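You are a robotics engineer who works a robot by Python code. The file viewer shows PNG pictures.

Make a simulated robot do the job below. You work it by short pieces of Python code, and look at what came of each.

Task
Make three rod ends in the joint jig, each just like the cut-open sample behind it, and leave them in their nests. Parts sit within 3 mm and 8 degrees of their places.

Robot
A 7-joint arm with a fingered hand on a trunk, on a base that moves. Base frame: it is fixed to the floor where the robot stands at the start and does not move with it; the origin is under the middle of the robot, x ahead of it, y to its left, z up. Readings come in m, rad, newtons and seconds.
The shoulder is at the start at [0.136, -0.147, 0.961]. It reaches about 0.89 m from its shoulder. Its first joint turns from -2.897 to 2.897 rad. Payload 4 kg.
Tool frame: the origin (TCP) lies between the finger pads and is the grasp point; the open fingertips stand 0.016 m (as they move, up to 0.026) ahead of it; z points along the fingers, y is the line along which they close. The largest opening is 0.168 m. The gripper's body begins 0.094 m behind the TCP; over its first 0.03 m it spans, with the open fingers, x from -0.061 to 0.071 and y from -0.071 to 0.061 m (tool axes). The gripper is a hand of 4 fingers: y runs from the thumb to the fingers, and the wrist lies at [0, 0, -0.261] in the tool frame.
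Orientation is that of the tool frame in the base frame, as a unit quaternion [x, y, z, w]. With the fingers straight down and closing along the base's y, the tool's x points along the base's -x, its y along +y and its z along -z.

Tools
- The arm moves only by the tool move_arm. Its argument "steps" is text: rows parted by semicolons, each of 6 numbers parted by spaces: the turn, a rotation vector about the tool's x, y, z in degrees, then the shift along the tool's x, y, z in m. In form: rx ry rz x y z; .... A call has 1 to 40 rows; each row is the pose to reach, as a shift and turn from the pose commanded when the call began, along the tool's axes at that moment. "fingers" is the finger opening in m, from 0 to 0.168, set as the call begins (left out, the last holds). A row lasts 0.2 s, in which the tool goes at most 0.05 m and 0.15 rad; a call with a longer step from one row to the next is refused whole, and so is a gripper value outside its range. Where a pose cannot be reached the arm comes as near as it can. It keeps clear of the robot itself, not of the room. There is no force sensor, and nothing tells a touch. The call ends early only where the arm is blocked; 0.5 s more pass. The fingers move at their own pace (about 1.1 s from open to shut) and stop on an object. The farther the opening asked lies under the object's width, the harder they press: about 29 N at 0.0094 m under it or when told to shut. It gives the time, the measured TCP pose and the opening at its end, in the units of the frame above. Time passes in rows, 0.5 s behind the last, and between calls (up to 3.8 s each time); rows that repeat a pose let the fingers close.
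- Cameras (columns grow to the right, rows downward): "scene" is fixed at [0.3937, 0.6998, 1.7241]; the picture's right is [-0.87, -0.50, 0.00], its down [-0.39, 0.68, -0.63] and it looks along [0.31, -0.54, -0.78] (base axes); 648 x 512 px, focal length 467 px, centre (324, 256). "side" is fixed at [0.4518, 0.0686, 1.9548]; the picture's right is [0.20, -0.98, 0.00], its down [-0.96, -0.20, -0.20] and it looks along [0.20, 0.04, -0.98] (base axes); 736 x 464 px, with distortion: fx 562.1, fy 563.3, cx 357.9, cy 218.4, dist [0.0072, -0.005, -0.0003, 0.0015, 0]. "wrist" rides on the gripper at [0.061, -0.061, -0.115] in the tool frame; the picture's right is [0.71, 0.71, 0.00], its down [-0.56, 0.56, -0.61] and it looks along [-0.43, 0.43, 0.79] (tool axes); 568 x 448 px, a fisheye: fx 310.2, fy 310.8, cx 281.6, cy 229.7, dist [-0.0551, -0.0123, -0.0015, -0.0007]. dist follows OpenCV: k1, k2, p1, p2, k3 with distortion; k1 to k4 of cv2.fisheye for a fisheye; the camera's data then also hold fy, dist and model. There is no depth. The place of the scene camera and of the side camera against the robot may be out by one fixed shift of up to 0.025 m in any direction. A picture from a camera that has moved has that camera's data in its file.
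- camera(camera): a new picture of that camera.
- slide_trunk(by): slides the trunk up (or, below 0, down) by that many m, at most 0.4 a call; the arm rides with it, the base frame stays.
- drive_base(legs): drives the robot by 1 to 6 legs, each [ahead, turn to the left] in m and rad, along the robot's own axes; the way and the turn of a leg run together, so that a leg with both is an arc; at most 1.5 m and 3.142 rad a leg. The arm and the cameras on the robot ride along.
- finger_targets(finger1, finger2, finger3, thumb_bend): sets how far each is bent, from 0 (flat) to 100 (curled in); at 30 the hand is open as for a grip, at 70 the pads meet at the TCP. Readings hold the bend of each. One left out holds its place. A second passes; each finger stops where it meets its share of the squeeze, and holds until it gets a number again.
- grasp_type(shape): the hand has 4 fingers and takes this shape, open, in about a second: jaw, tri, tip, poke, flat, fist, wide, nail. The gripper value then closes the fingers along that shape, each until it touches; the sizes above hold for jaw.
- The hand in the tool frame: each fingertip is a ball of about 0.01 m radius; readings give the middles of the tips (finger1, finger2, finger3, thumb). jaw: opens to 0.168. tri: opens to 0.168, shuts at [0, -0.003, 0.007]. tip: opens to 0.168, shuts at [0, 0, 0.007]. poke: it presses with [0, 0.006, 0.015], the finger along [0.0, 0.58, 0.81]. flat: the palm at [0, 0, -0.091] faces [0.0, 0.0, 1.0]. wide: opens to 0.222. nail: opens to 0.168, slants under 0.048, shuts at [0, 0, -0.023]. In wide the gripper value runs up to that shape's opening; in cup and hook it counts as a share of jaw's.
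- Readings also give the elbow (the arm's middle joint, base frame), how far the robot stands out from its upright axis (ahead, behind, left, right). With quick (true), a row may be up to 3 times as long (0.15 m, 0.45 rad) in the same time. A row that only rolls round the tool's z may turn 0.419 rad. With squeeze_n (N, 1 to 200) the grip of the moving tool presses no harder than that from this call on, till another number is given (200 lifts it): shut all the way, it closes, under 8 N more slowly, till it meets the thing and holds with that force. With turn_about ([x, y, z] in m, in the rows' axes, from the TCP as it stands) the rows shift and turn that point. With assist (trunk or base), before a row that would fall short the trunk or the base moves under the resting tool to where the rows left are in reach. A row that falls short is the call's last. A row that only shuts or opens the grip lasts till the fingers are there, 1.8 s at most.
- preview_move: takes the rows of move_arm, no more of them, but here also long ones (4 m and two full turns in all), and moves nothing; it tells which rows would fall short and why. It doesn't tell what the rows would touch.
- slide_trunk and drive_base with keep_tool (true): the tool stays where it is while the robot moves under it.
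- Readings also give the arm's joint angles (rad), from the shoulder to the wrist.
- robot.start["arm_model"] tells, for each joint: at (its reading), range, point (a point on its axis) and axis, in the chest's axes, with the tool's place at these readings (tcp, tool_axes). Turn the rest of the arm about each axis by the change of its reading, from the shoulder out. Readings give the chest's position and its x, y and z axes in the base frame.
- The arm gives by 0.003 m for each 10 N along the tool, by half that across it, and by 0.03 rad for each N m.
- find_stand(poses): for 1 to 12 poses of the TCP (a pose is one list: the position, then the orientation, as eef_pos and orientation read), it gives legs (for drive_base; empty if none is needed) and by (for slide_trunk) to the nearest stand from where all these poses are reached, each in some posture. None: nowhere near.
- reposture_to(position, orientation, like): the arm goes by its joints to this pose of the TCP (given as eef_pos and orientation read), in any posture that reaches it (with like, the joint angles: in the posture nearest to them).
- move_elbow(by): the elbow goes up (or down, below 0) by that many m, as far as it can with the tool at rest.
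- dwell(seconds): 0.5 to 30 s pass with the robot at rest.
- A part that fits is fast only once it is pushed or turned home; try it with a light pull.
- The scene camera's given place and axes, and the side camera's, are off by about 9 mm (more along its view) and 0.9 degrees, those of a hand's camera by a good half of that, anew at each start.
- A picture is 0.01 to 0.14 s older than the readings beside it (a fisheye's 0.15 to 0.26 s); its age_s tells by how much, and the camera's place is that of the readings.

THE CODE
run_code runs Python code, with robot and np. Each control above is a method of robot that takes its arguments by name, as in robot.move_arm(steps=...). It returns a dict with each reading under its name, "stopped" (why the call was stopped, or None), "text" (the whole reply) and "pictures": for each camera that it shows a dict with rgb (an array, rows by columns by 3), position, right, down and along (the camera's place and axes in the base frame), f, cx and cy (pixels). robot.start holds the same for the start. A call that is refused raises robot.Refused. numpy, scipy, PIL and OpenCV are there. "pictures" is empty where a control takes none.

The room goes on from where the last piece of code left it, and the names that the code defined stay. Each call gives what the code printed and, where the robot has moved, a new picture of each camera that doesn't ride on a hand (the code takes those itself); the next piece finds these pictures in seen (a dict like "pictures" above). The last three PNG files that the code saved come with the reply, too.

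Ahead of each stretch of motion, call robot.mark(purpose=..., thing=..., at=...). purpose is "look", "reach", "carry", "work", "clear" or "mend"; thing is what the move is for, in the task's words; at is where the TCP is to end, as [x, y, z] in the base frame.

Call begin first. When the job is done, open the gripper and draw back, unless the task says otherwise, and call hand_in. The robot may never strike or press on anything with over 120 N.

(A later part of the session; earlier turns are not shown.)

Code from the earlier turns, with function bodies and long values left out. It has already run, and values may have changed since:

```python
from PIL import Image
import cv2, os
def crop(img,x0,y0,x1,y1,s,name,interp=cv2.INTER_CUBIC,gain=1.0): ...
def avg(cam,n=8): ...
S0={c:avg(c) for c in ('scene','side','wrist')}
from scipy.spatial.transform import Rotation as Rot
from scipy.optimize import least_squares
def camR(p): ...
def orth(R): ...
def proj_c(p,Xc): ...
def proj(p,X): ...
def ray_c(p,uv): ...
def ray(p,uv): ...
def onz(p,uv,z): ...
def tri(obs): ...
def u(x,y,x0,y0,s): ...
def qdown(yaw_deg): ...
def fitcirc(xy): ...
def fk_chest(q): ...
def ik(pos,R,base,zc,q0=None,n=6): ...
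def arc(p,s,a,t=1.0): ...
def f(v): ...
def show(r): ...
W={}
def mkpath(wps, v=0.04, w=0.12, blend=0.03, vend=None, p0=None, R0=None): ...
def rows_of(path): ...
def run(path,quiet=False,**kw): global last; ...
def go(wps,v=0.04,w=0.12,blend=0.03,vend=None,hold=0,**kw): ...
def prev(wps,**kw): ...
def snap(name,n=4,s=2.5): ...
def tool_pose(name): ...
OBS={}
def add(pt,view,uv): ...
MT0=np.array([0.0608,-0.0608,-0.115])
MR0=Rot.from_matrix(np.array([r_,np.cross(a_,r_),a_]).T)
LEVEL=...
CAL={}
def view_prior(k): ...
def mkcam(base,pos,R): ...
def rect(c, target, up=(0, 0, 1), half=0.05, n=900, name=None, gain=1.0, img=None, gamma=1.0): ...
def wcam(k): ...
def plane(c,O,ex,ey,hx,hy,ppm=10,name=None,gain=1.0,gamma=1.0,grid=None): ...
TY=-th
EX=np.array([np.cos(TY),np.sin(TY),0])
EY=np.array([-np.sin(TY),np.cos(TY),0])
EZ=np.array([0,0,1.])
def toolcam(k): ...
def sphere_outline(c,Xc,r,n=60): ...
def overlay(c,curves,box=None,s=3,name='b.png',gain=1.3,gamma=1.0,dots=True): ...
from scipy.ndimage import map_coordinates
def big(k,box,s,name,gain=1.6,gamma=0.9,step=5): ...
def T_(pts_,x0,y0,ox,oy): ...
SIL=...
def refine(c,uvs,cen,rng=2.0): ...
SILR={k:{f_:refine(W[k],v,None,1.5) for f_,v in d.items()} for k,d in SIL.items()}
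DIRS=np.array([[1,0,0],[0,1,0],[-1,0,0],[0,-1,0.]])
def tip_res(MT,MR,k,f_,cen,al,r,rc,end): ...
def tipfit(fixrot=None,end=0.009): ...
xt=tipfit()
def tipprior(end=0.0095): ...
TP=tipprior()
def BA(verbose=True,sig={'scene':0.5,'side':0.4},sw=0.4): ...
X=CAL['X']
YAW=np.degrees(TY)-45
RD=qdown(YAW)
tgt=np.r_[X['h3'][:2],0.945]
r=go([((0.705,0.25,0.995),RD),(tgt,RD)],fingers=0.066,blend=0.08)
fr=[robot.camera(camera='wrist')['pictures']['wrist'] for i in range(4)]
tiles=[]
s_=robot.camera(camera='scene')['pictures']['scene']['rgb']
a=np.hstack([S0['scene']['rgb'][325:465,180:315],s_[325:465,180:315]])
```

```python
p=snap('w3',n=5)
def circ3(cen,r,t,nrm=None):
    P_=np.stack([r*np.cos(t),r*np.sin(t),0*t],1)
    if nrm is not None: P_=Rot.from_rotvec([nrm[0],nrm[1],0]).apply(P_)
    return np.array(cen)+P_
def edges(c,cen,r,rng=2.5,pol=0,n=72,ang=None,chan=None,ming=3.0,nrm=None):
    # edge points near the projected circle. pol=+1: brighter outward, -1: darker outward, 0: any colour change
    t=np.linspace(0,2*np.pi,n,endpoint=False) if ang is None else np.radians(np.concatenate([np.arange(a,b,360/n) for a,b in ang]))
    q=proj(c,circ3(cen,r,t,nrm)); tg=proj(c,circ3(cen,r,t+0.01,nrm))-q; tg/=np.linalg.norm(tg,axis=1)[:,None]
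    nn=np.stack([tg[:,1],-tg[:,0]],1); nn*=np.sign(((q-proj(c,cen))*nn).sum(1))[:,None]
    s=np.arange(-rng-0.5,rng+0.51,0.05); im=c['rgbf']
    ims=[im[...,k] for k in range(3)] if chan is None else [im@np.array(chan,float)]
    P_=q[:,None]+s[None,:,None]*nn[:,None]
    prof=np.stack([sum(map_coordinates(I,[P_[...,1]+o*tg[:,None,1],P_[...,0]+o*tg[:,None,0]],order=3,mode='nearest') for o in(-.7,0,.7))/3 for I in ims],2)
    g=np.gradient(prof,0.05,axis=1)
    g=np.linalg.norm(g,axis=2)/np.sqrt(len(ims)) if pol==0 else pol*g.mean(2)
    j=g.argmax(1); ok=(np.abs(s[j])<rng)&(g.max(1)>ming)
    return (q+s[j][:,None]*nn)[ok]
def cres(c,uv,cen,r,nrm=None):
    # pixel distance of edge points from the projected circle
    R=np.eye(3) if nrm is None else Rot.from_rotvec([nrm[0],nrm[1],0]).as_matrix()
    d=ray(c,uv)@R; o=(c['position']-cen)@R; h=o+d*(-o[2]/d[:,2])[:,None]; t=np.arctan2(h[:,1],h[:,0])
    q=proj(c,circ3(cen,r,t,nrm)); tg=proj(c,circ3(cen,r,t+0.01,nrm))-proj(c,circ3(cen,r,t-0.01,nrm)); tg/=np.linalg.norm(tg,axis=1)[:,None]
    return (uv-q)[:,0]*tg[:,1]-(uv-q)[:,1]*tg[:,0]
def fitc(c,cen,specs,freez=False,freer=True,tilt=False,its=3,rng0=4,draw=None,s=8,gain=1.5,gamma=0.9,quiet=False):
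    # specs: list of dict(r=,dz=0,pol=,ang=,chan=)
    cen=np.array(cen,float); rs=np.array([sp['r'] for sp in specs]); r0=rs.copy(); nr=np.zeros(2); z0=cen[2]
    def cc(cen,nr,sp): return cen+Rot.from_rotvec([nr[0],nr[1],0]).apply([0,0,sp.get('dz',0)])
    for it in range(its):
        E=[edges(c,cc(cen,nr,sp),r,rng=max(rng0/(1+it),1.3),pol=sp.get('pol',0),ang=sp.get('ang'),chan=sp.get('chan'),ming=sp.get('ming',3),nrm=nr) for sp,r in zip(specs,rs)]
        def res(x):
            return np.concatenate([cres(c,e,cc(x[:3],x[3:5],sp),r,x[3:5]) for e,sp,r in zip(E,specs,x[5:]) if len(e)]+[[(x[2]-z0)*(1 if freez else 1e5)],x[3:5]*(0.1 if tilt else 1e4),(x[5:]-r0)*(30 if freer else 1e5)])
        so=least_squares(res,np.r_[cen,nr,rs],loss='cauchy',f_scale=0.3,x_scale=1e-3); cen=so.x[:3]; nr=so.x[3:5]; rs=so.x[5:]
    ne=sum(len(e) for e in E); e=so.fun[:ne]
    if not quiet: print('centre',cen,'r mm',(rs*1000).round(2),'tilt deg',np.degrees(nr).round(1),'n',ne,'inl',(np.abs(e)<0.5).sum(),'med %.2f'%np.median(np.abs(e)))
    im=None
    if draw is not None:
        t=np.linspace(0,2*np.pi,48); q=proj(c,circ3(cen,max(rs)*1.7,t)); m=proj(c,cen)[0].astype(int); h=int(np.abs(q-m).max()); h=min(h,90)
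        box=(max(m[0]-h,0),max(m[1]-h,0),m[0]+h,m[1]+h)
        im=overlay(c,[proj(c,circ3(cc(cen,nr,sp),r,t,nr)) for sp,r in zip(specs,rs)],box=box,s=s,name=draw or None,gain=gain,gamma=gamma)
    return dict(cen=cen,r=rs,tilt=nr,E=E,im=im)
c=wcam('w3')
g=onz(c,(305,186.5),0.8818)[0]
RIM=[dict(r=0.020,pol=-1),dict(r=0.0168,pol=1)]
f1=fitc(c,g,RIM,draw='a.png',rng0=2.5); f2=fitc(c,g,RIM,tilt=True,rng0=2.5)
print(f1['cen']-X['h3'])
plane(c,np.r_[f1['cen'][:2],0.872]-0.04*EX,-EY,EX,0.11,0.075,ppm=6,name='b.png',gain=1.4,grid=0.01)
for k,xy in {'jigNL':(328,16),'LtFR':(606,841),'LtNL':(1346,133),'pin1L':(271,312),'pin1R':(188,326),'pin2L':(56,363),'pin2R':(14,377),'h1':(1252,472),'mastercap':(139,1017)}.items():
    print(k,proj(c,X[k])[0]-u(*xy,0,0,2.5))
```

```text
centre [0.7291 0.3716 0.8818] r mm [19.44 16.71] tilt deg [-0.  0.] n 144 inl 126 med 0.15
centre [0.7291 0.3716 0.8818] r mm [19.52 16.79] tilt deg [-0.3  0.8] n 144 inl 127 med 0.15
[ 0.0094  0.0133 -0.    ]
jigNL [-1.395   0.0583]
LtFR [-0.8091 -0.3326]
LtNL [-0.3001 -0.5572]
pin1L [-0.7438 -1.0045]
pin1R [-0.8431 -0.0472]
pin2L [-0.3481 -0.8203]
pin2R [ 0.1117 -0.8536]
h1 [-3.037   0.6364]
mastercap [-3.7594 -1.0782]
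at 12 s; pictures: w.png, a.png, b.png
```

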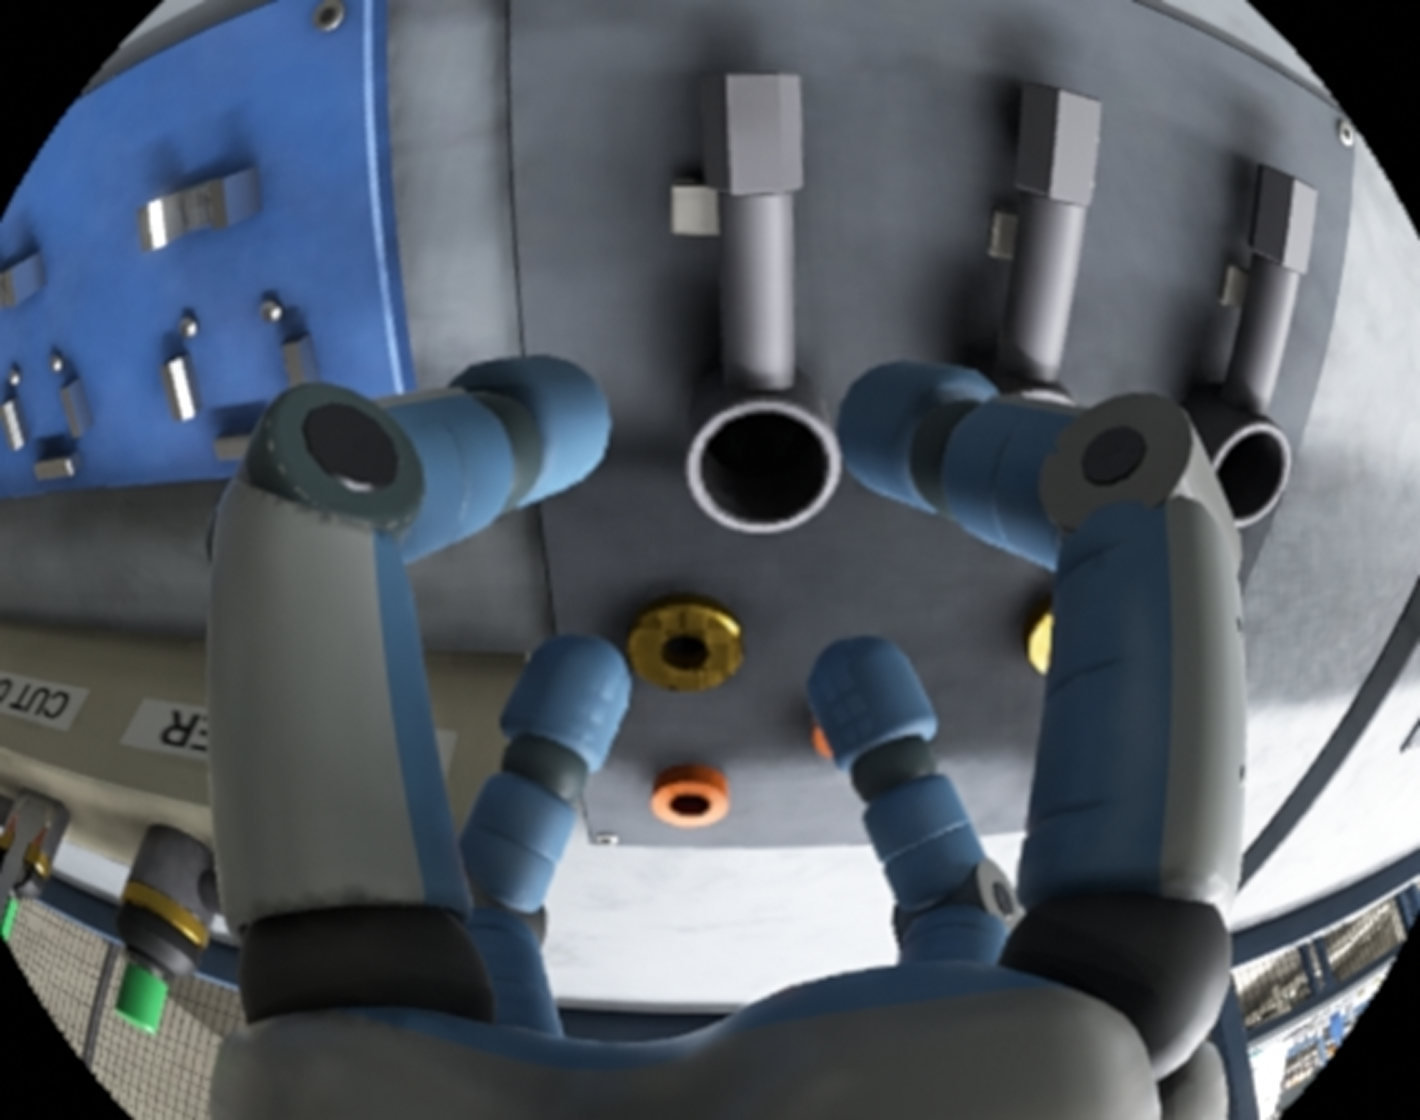

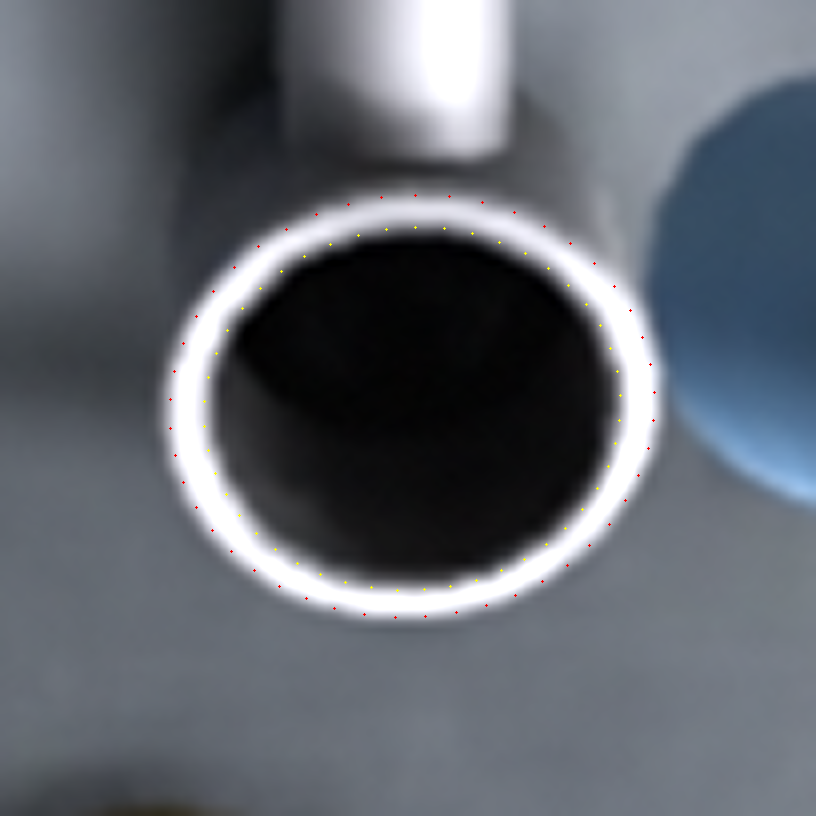

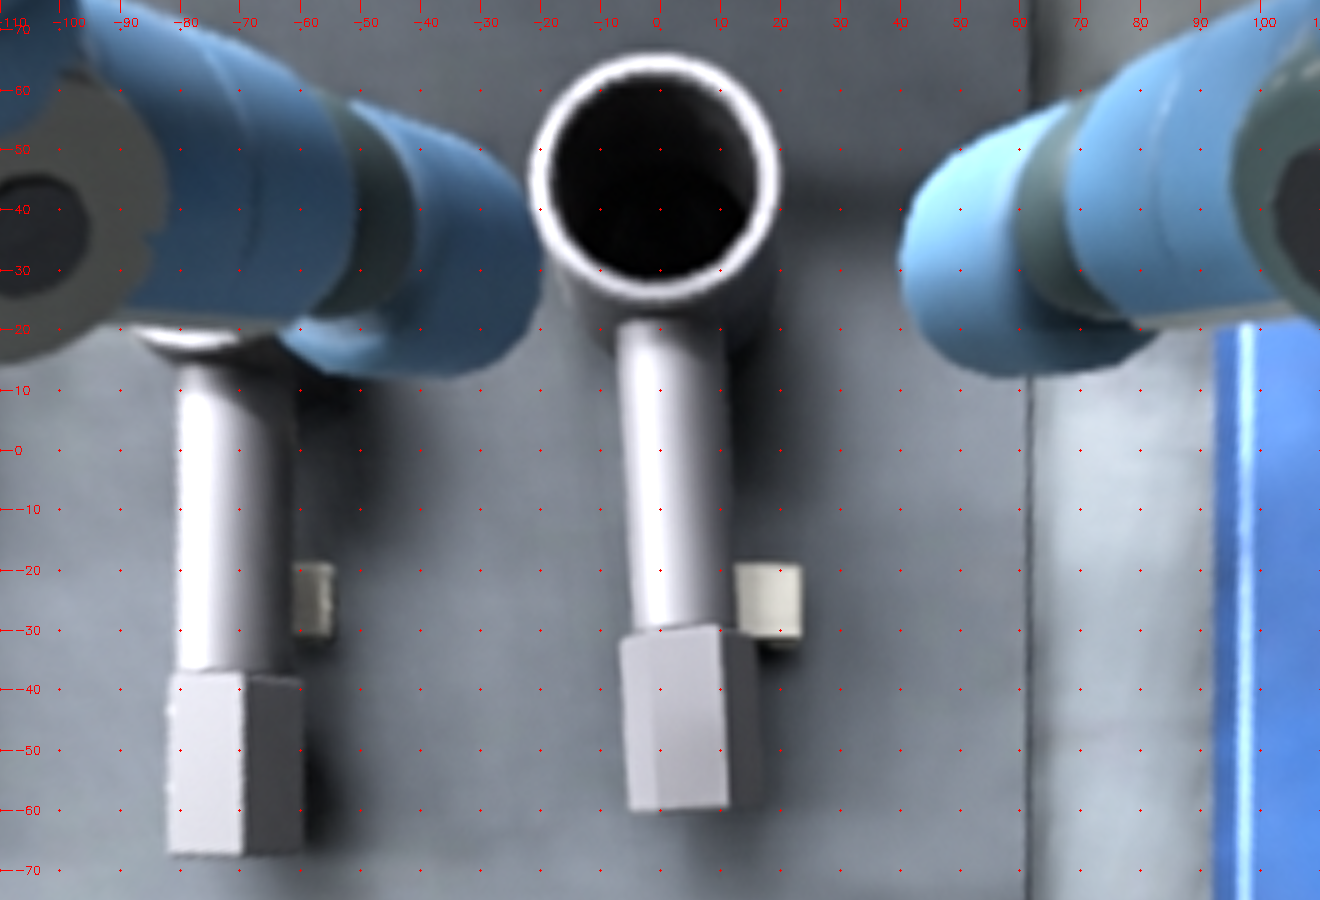

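```python
def cam_implied(k):
    R2=Rot.from_matrix(orth(camR(W[k])))*MR0.inv(); return W[k]['position']-R2.apply(MT0),R2
def fk_read(r):
    T,_=fk_chest(r['joint angles']); A=orth(np.array(r['chest axes']).T); return np.array(r['chest position'])+A@T[:3,3],Rot.from_matrix(A@T[:3,:3])
for k in ('w1','w2','w3'):
    pc,Rc=W[k]['cmd']
    for nm,(p_,R_) in (('read',tool_pose(k)),('cam',cam_implied(k)),('fk',fk_read(W[k]['r']))):
        print(k,nm,((p_-pc)*1000).round(1),((R_*Rc.inv()).as_rotvec()*1000).round(1))
print(robot.camera(camera='wrist').keys())
for k,xy in {'jigNL':(328,16),'LtFR':(606,841),'LtNL':(1346,133),'pin1L':(271,312),'pin1R':(188,326),'pin2L':(56,363),'pin2R':(14,377),'mastercap':(139,1017)}.items(): add(k,'w3',u(*xy,0,0,2.5))
c=wcam('w3')
fh=fitc(c,onz(c,u(1252,472,0,0,2.5),0.8818)[0],[dict(r=0.0195,pol=-1,ang=[(-40,150)]),dict(r=0.0167,pol=1,ang=[(-60,200)])],freer=False,draw='')
add('h1','w3',proj(c,fh['cen'])[0])
ORG=[dict(r=0.016,pol=-1,chan=(1,0,-1),ang=[(-80,80)]),dict(r=0.0085,pol=1,chan=(1,0,0))]
fo=fitc(c,onz(c,u(689,803,0,0,2.5),0.865)[0],ORG,draw='',s=12)
BRS=[dict(r=0.0195,pol=-1,chan=(.5,.5,-1),ang=[(-80,80)]),dict(r=0.008,pol=1,chan=(.5,.5,0))]
fb=fitc(c,onz(c,u(686,651,0,0,2.5),0.863)[0],BRS,draw='',s=10)
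def tile(ims,name,H=600):
    Image.fromarray(np.hstack([cv2.resize(i,(int(i.shape[1]*H/i.shape[0]),H),interpolation=cv2.INTER_AREA) for i in ims])).save(name)
tile([fh['im'],fo['im'],fb['im']],'a.png')
for k,f_,a,b in (('orL2',fo,(557,191),(841,302)),('brassL2',fb,(707,288),(773,495))):
    add(k,'w3',proj(c,f_['cen'])[0]); add(k,'scene',u(*a,90,270,5)); add(k,'side',u(*b,100,25,5))
for k,a,b in (('orL1',(528,348),(658,356)),('brassL1',(472,551),(437,404)),('boot3',(237,487),(429,171))):
    add(k,'scene',u(*a,90,270,5)); add(k,'side',u(*b,100,25,5))
add('brass1','scene',u(935,272,200,120,4)); add('brass1','side',u(647,937,420,110,5))
add('cap2','scene',u(631,229,200,120,4)); add('cap2','side',u(540,396,420,110,5))
add('cap3','scene',u(676,191,200,120,4)); add('cap3','side',u(674,448,420,110,5))
LEVEL+= [['orL1','orL2','orange1'],['brassL1','brassL2','brass1'],['cap1','cap2','cap3'],['boot1','boot3']]
BA()
C=CAL['C']; X=CAL['X']
f1=fitc(C['w3'],np.r_[f1['cen'][:2],X['h1'][2]],RIM,rng0=2.5)
```

```text
w1 read [ 0.   0.  -0.8] [-0.1 -2.  -1. ]
w1 cam [-0.1 -0.2  0.9] [-1.5  1.4  1.8]
w1 fk [ 0.5  0.7 -0.6] [-0.4 -0.9  1.7]
w2 read [ 0.   0.  -1.9] [ 0.9  1.8 -2.2]
w2 cam [-0.9 -0.3 -1. ] [-0.1  2.1 -1.2]
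w2 fk [ 1.   0.7 -1.8] [ 0.9  0.4 -0.2]
w3 read [-1.4  1.6 -1.9] [-2.7  3.5  6.9]
w3 cam [-1.3  3.1 -1.8] [1.6 1.6 6.3]
w3 fk [ 0.3  2.7 -2.6] [ 0.7 -0.4  5.4]
dict_keys(['stopped', 'text', 'taken', 'pictures'])
centre [0.7385 0.5287 0.8818] r mm [19.5 16.7] tilt deg [0. 0.] n 83 inl 72 med 0.18
centre [0.8924 0.3345 0.865 ] r mm [16.12  8.09] tilt deg [-0.  0.] n 104 inl 104 med 0.07
centre [0.8076 0.3421 0.863 ] r mm [18.69  7.9 ] tilt deg [0. 0.] n 103 inl 90 med 0.13
mount [-0.0008 -0.0039  0.0044  0.0097  0.0018 -0.004 ] sd [0.0005 0.0005 0.0013 0.0016 0.0013 0.001 ] shift [-0.0032 -0.0041 -0.003 ]
w0 11 rms 0.42 max 0.92 seat2 [-0.   0.3  0.5  0.5 -0.5 -0.1]
w1 25 rms 0.33 max 0.80 stud3 [-0.2 -1.  -0.6 -1.7  0.  -0.5]
w2 13 rms 0.26 max 0.57 pin2L [ 0.6  0.9  0.4  0.5 -0.3  1.5]
w3 11 rms 0.24 max 0.50 mastercap [-0.3 -0.2 -0.3  0.4 -0.1 -0.7]
scene 44 rms 0.42 max 1.19 peg4 
side 46 rms 0.25 max 0.51 pin2L 
jigNL [0.587  0.2728 0.8627] [0.7 0.7 1.4]
jigFL [0.7167 0.2583 0.8626] [0.8 0.8 1.4]
jigFR [ 0.6837 -0.0443  0.8626] [0.8 0.7 1.4]
jigNR [ 0.5538 -0.03    0.8626] [0.8 0.7 1.4]
RtNL [ 0.5397 -0.0846  0.8549] [0.8 0.7 1.5]
RtNR [ 0.5115 -0.3442  0.8549] [1.1 1.2 1.5]
RtFR [ 0.8594 -0.3805  0.8549] [1.2 1.2 1.5]
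LtFR [0.9326 0.2903 0.8549] [1.2 0.8 1.5]
LtFL [0.961  0.5493 0.8549] [1.4 1.3 1.5]
LtNL [0.613  0.5879 0.8549] [0.9 1.3 1.5]
LtNR [0.5854 0.3288 0.8549] [1.  1.  1.5]
h1 [0.7378 0.5278 0.8822] [0.9 1.2 1.5]
h2 [0.7287 0.4437 0.8822] [1.1 1.1 1.5]
h3 [0.7199 0.3594 0.8821] [0.9 1.  1.5]
mastercap [0.8365 0.1424 1.0169] [0.8 0.8 1.4]
blockL [0.8245 0.2703 0.9391] [1.1 0.9 1.8]
blockR [ 0.7861 -0.0815  0.9391] [0.9 0.7 1.8]
cap1 [ 0.5639 -0.1212  0.8734] [0.7 0.7 1.5]
orange1 [ 0.5879 -0.2217  0.8637] [0.9 0.8 1.5]
stud3 [ 0.8183 -0.3295  0.9253] [1.  1.2 1.6]
stud2 [ 0.8271 -0.2462  0.9252] [1.  1.1 1.6]
stud1 [ 0.8356 -0.1625  0.9252] [1.  0.8 1.6]
RtFL [ 0.8882 -0.1231  0.8549] [1.1 0.9 1.5]
peg1 [ 0.659  -0.1439  0.8626] [0.8 0.7 1.7]
peg2 [ 0.6495 -0.2279  0.8622] [0.8 0.8 1.7]
peg4 [ 0.5751 -0.1349  0.8577] [0.8 0.7 1.7]
boot1 [ 0.6253 -0.1539  0.8721] [0.8 0.8 1.6]
boot2 [ 0.6791 -0.2411  0.8721] [0.8 0.9 1.6]
seat2 [ 0.7045 -0.1746  0.8643] [0.8 0.8 1.7]
seat1 [ 0.7727 -0.1374  0.8643] [0.9 0.8 1.7]
seat3 [ 0.7389 -0.329   0.8643] [0.9 1.1 1.7]
pin3R [ 0.6409 -0.0137  0.8636] [0.7 0.7 1.4]
pin3L [0.6446 0.02   0.8636] [0.7 0.7 1.4]
pin2R [0.6532 0.0947 0.8636] [0.7 0.6 1.4]
pin2L [0.6569 0.1283 0.8636] [0.7 0.7 1.4]
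pin1R [0.6648 0.2037 0.8636] [0.7 0.7 1.4]
pin1L [0.6688 0.2377 0.8636] [0.7 0.7 1.4]
cuttop [0.8154 0.0436 1.0191] [0.9 0.7 1.4]
orL2 [0.8932 0.334  0.8637] [1.2 0.8 1.5]
brassL2 [0.8069 0.3418 0.863 ] [1.1 0.8 1.7]
orL1 [0.8548 0.4014 0.8637] [1.2 1.1 1.5]
brassL1 [0.8166 0.484  0.863 ] [1.2 1.2 1.7]
boot3 [0.9107 0.5102 0.8721] [1.3 1.2 1.6]
brass1 [ 0.5848 -0.2885  0.863 ] [1.  1.2 1.7]
cap2 [ 0.7824 -0.2151  0.8733] [1.  1.1 1.5]
cap3 [ 0.7726 -0.2689  0.8733] [1.1 1.1 1.5]
centre [0.7283 0.3714 0.8822] r mm [19.35 16.64] tilt deg [-0.  0.] n 144 inl 125 med 0.15
at 12 s; pictures: a.png
```

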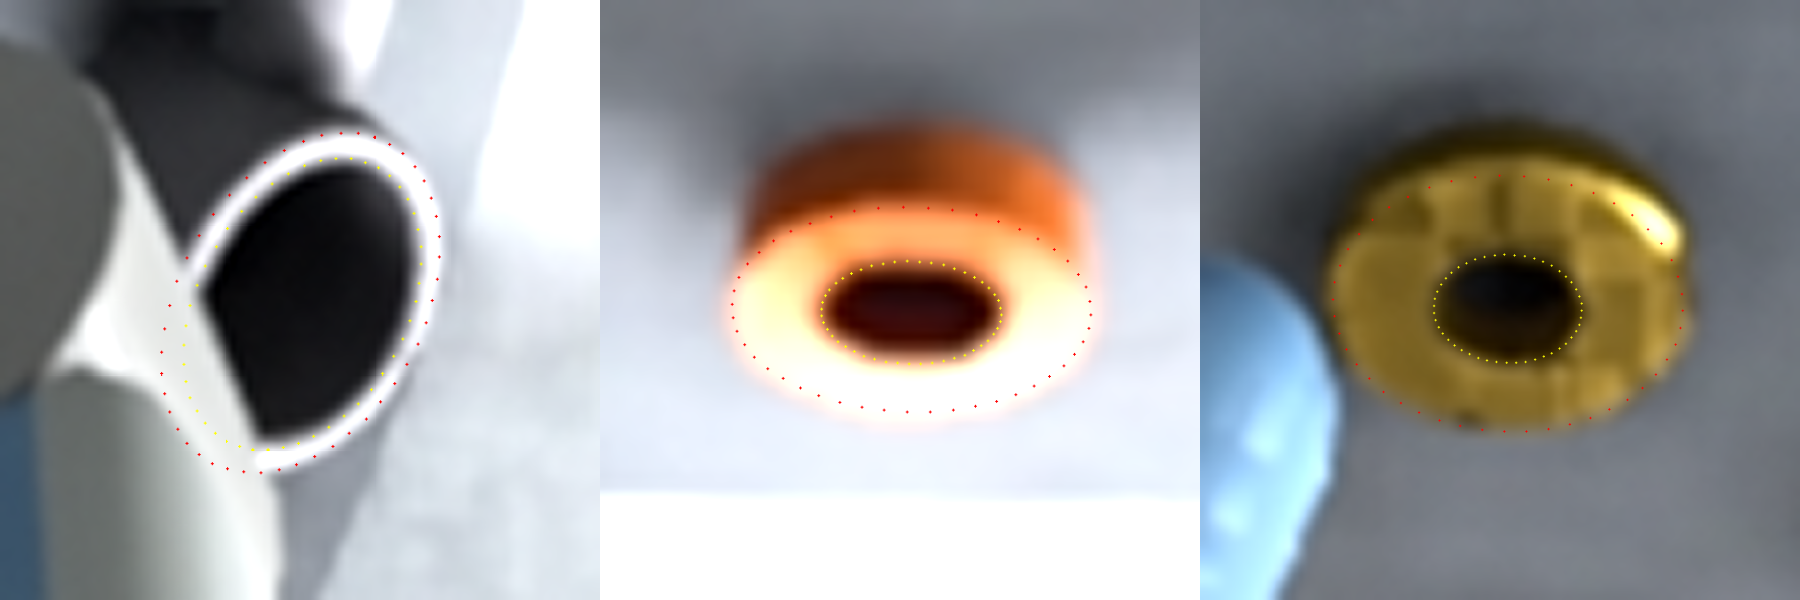

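```python
def offs(k):
    # measured minus commanded at view k
    p_,R_=wcam(k)['tool']; pc,Rc=W[k]['cmd']; return p_-pc, R_*Rc.inv()
def aim(k,p_,R_):
    dp,dR=offs(k); return np.array(p_)-dp, dR.inv()*R_
print(offs('w3')[0],offs('w3')[1].as_rotvec())
hc=f1['cen'].copy(); RH=qdown(YAW+2.7)
p1,R1=aim('w3',np.r_[hc[:2],0.882],RH)
robot.mark(purpose='reach',thing='first housing',at=[float(hc[0]),float(hc[1]),0.882])
r=go([(p1+[0,0,0.035],R1),(p1,R1)],v=0.02,blend=0.015,fingers=0.058)
p=snap('w4'); print(r['fingertips'])
c=wcam('w4')
f2=fitc(c,hc,RIM,rng0=4,draw='a.png',s=7)
def intool(c,Xw): p_,R_=c['tool']; return R_.inv().apply(Xw-p_)
print('tool',c['tool'][0],'rim in tool',intool(c,f2['cen']), 'rel', f2['cen']-c['tool'][0])
```

```text
[-0.0016  0.0021 -0.0021] [-0.0001  0.0024  0.0059]
t 13.0 stopped None cmd [0.7299 0.3693 0.8841] err mm [ 0.3  0.1 -0.8] rot mrad [-0.  7.  1.] grip 0.0573 q [0.155, -1.089, 0.379, 1.979, -0.002, 0.787, 0.134] zc 1.0902
NOTE ["joints allow a turn about the tool's z of: [2.967, -3.142]"]
[[0.0381, -0.0002, 0.0069], [-0.0001, 0.0378, 0.0069], [-0.0379, 0.0005, 0.0078], [0.0005, -0.0393, 0.0065]]
centre [0.7261 0.3783 0.8822] r mm [18.61 16.36] tilt deg [-0.  0.] n 131 inl 113 med 0.19
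tool [0.7294 0.3694 0.8835] rim in tool [0.0089 0.0035 0.0013] rel [-0.0033  0.009  -0.0013]
at 13 s; pictures: scene, side, w.png, a.png
```

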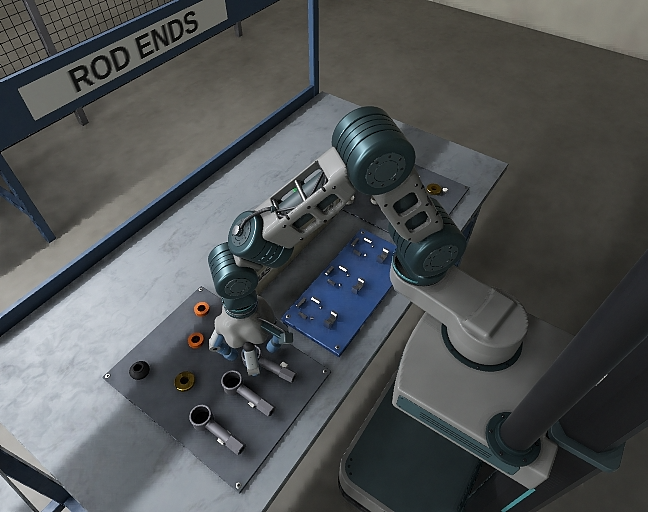

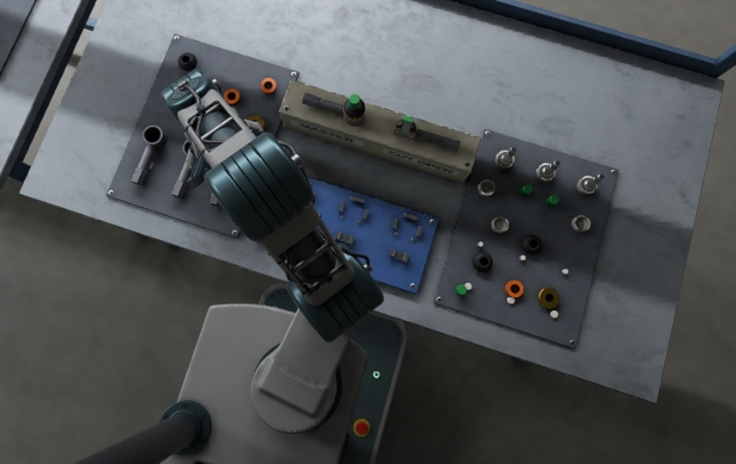

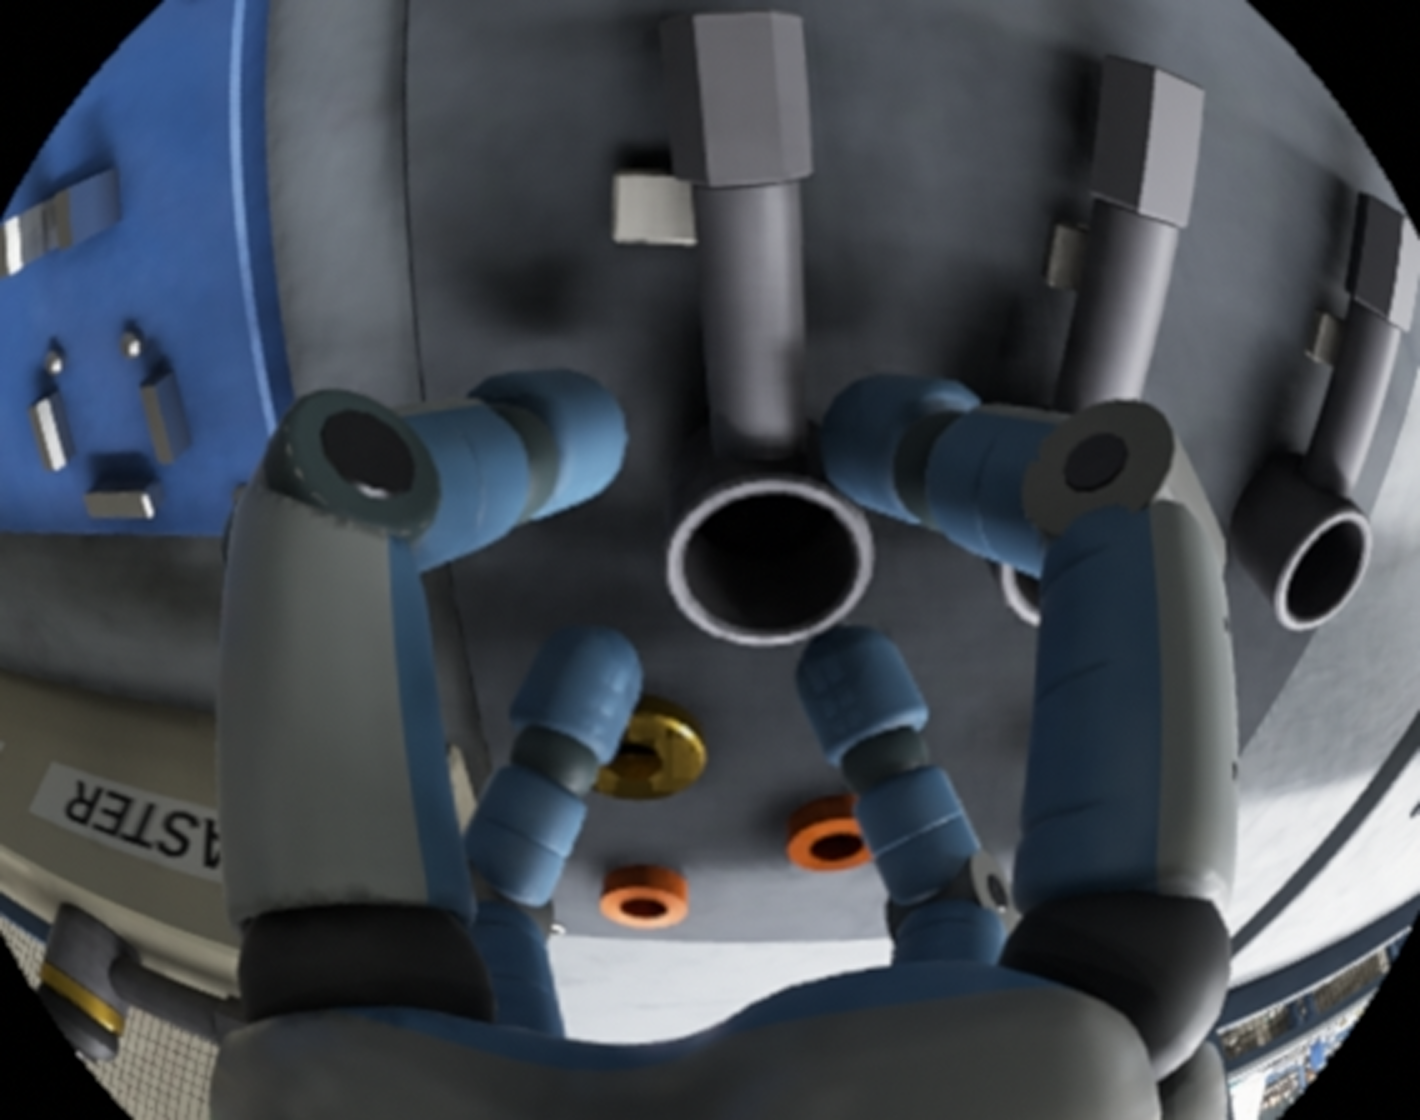

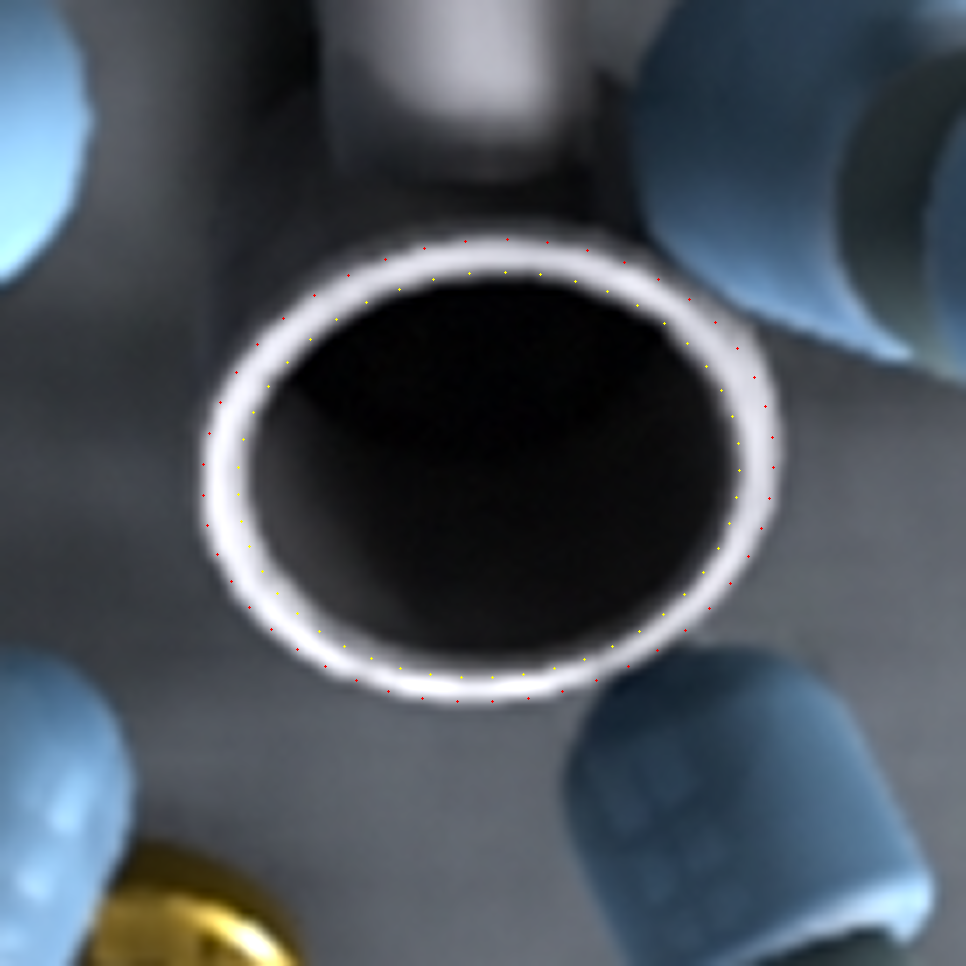

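```python
p=snap('w4',n=4); c=wcam('w4')
for k,xy in {'pin1L':(132,344),'pin1R':(54,362),'h1':(1322,570),'orL2':(645,907),'orL1':(835,846)}.items():
    print(k,proj(c,X[k])[0]-u(*xy,0,0,2.5))
f2=fitc(c,f2['cen'],RIM,rng0=4,tilt=True,draw='a.png',s=7)
a=np.hstack([plane(cc_,np.r_[hc[:2],0.872]-0.04*EX,-EY,EX,0.055,0.075,ppm=7,gain=1.4,grid=0.01) for cc_ in (C['w3'],c)]); Image.fromarray(a).save('b.png')
```

```text
pin1L [-4.1905  1.9789]
pin1R [-3.6388  1.4231]
h1 [4.7268 3.5528]
orL2 [-0.8065  3.6128]
orL1 [1.4367 3.3984]
centre [0.7262 0.3784 0.8822] r mm [18.68 16.44] tilt deg [-0.2  0.6] n 131 inl 113 med 0.17
at 13 s; pictures: w.png, a.png, b.png
```

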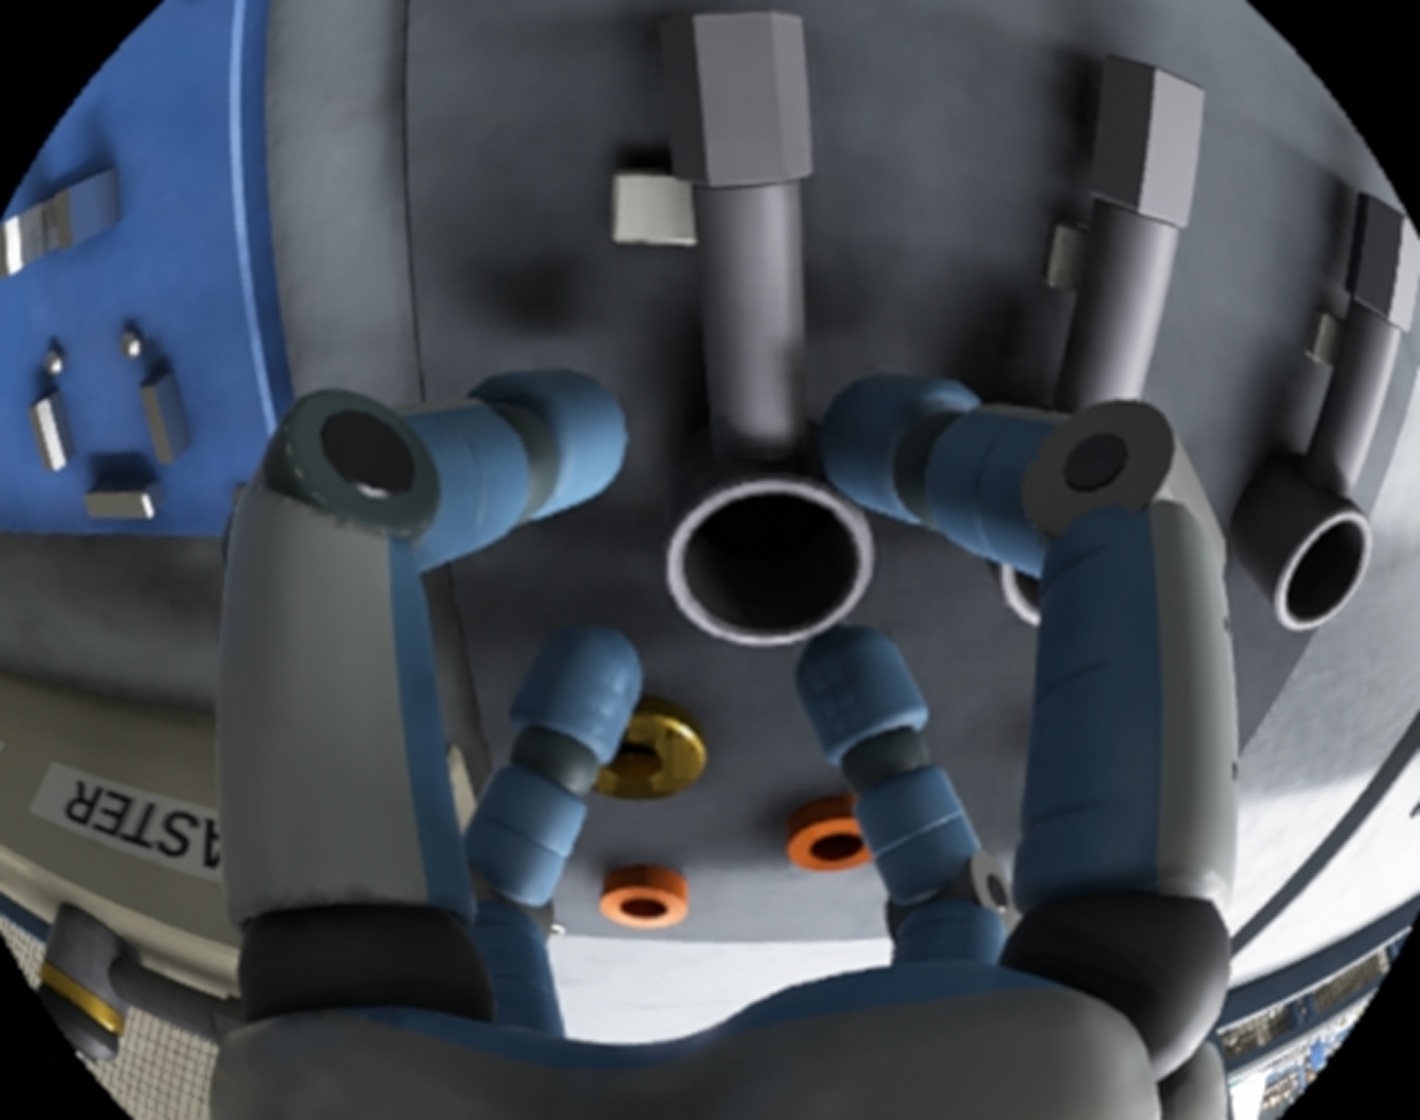

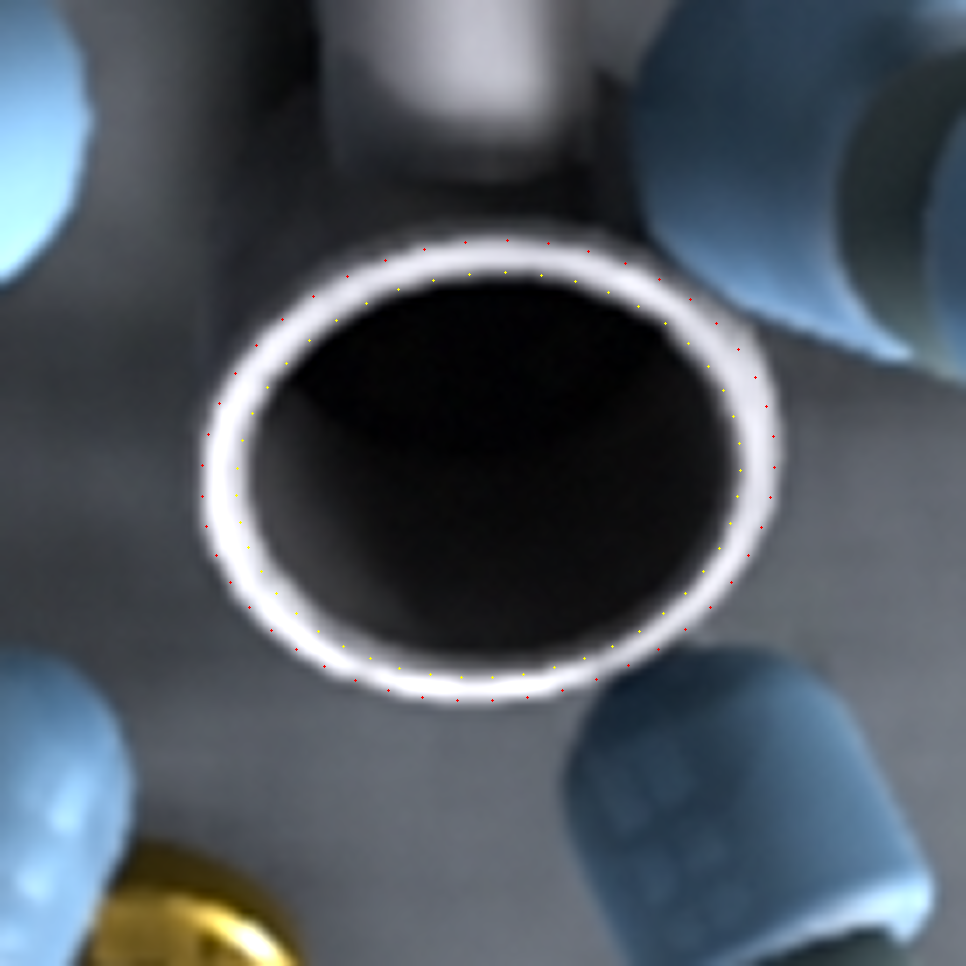

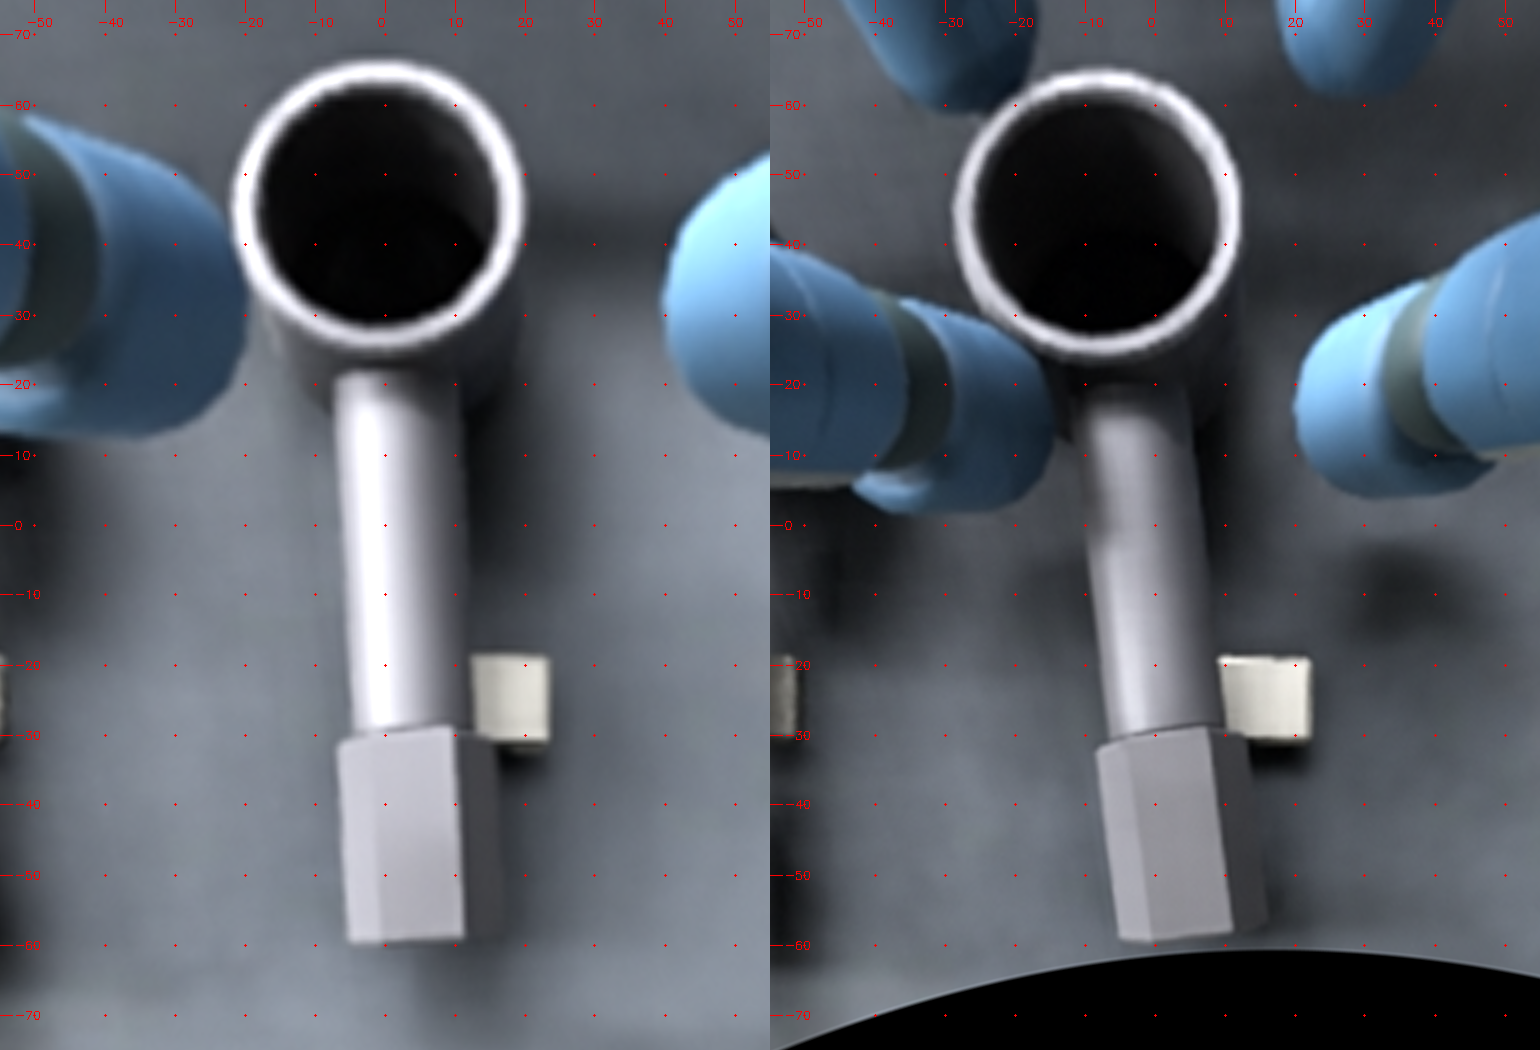

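```python
fh=fitc(c,onz(c,u(1322,570,0,0,2.5),0.8822)[0],RIM,draw='',rng0=2)
add('h1','w4',proj(c,fh['cen'])[0])
fo=fitc(c,onz(c,u(645,907,0,0,2.5),0.8637)[0],ORG,draw='',s=12); add('orL2','w4',proj(c,fo['cen'])[0])
fo1=fitc(c,onz(c,u(835,846,0,0,2.5),0.8637)[0],[dict(r=0.016,pol=-1,chan=(1,0,-1),ang=[(-100,20)]),dict(r=0.008,pol=1,chan=(1,0,0),ang=[(-180,30)])],draw='',s=12); add('orL1','w4',proj(c,fo1['cen'])[0])
tile([fh['im'],fo['im'],fo1['im']],'a.png')
for k,xy in {'pin1L':(132,344),'pin1R':(54,362)}.items(): add(k,'w4',u(*xy,0,0,2.5))
def pnp(k,sp=0.01,sr=0.02):
    p0,R0=view_prior(k); nm=[n for n in OBS if k in OBS[n] and n in CAL['X']]
    def cam(x):
        R=Rot.from_rotvec(x[3:])*R0; return mkcam(W[k],p0+x[:3]+R.apply(CAL['MT']),R*CAL['MR'])
    s=least_squares(lambda x:np.r_[(proj(cam(x),np.array([CAL['X'][n] for n in nm]))-np.array([OBS[n][k] for n in nm])).ravel()/0.4,x[:3]/sp,x[3:]/sr],np.zeros(6),x_scale=1e-3)
    print(k,'pnp mm/mrad',(s.x*1000).round(1),'sd',(np.sqrt(np.diag(np.linalg.inv(s.jac.T@s.jac)))*1000).round(1),'res',(s.fun[:-6]*0.4).round(1)); return s.x
pnp('w4'); pnp('w3'); pnp('w2')
for k in ('w4',):
    pc,Rc=W[k]['cmd']
    for nm,(p_,R_) in (('read',tool_pose(k)),('cam',cam_implied(k)),('fk',fk_read(W[k]['r']))):
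        print(k,nm,((p_-pc)*1000).round(1),((R_*Rc.inv()).as_rotvec()*1000).round(1))
for i in range(3):
    r_=robot.camera(camera='wrist'); print(r_['taken'],r_['pictures']['wrist']['age_s'],r_['pictures']['wrist']['position'])
```

```text
centre [0.7358 0.5236 0.8822] r mm [18.76 15.97] tilt deg [ 0. -0.] n 141 inl 124 med 0.15
centre [0.887  0.3348 0.8637] r mm [15.68  8.06] tilt deg [0. 0.] n 104 inl 104 med 0.11
centre [0.8501 0.4001 0.8637] r mm [14.98  8.02] tilt deg [0. 0.] n 66 inl 66 med 0.08
w4 pnp mm/mrad [-0.6  0.8  3.7 -6.1  1.3 -1.8] sd [0.3 0.5 0.2 3.6 2.1 2.3] res [-0.1  0.   0.3 -0.4 -0.3  0.3 -0.1 -0.   0.3 -0. ]
w3 pnp mm/mrad [-0.3 -0.3 -0.3  0.8 -0.5 -0.7] sd [0.2 0.2 0.2 1.3 1.5 0.8] res [ 0.  -0.   0.2 -0.1  0.2  0.1 -0.2 -0.2 -0.4  0.1  0.1  0.  -0.1  0.  -0.   0.4  0.2 -0.1 -0.  -0.1 -0.1 -0. ]
w2 pnp mm/mrad [ 0.5  0.9  0.4  1.  -1.1  2.1] sd [0.4 0.2 0.2 1.  2.7 0.7] res [-0.3  0.1 -0.1 -0.1  0.2 -0.1 -0.1  0.1  0.1  0.  -0.3 -0.2 -0.2  0.2  0.   0.1  0.   0.1  0.5 -0.2  0.2  0.  -0.1  0.  -0.1 -0.1]
w4 read [ 0.3  0.1 -0.8] [-0.3  6.9  0.5]
w4 cam [-1.3  0.1 -0.3] [ 1.4  6.3 -2. ]
w4 fk [ 0.4  1.1 -1.8] [-2.   5.7 -0.4]
 0.247 [0.6433 0.3749 0.9991]
 0.247 [0.6433 0.3749 0.9991]
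 0.247 [0.6433 0.3749 0.9991]
at 13 s; pictures: a.png
```

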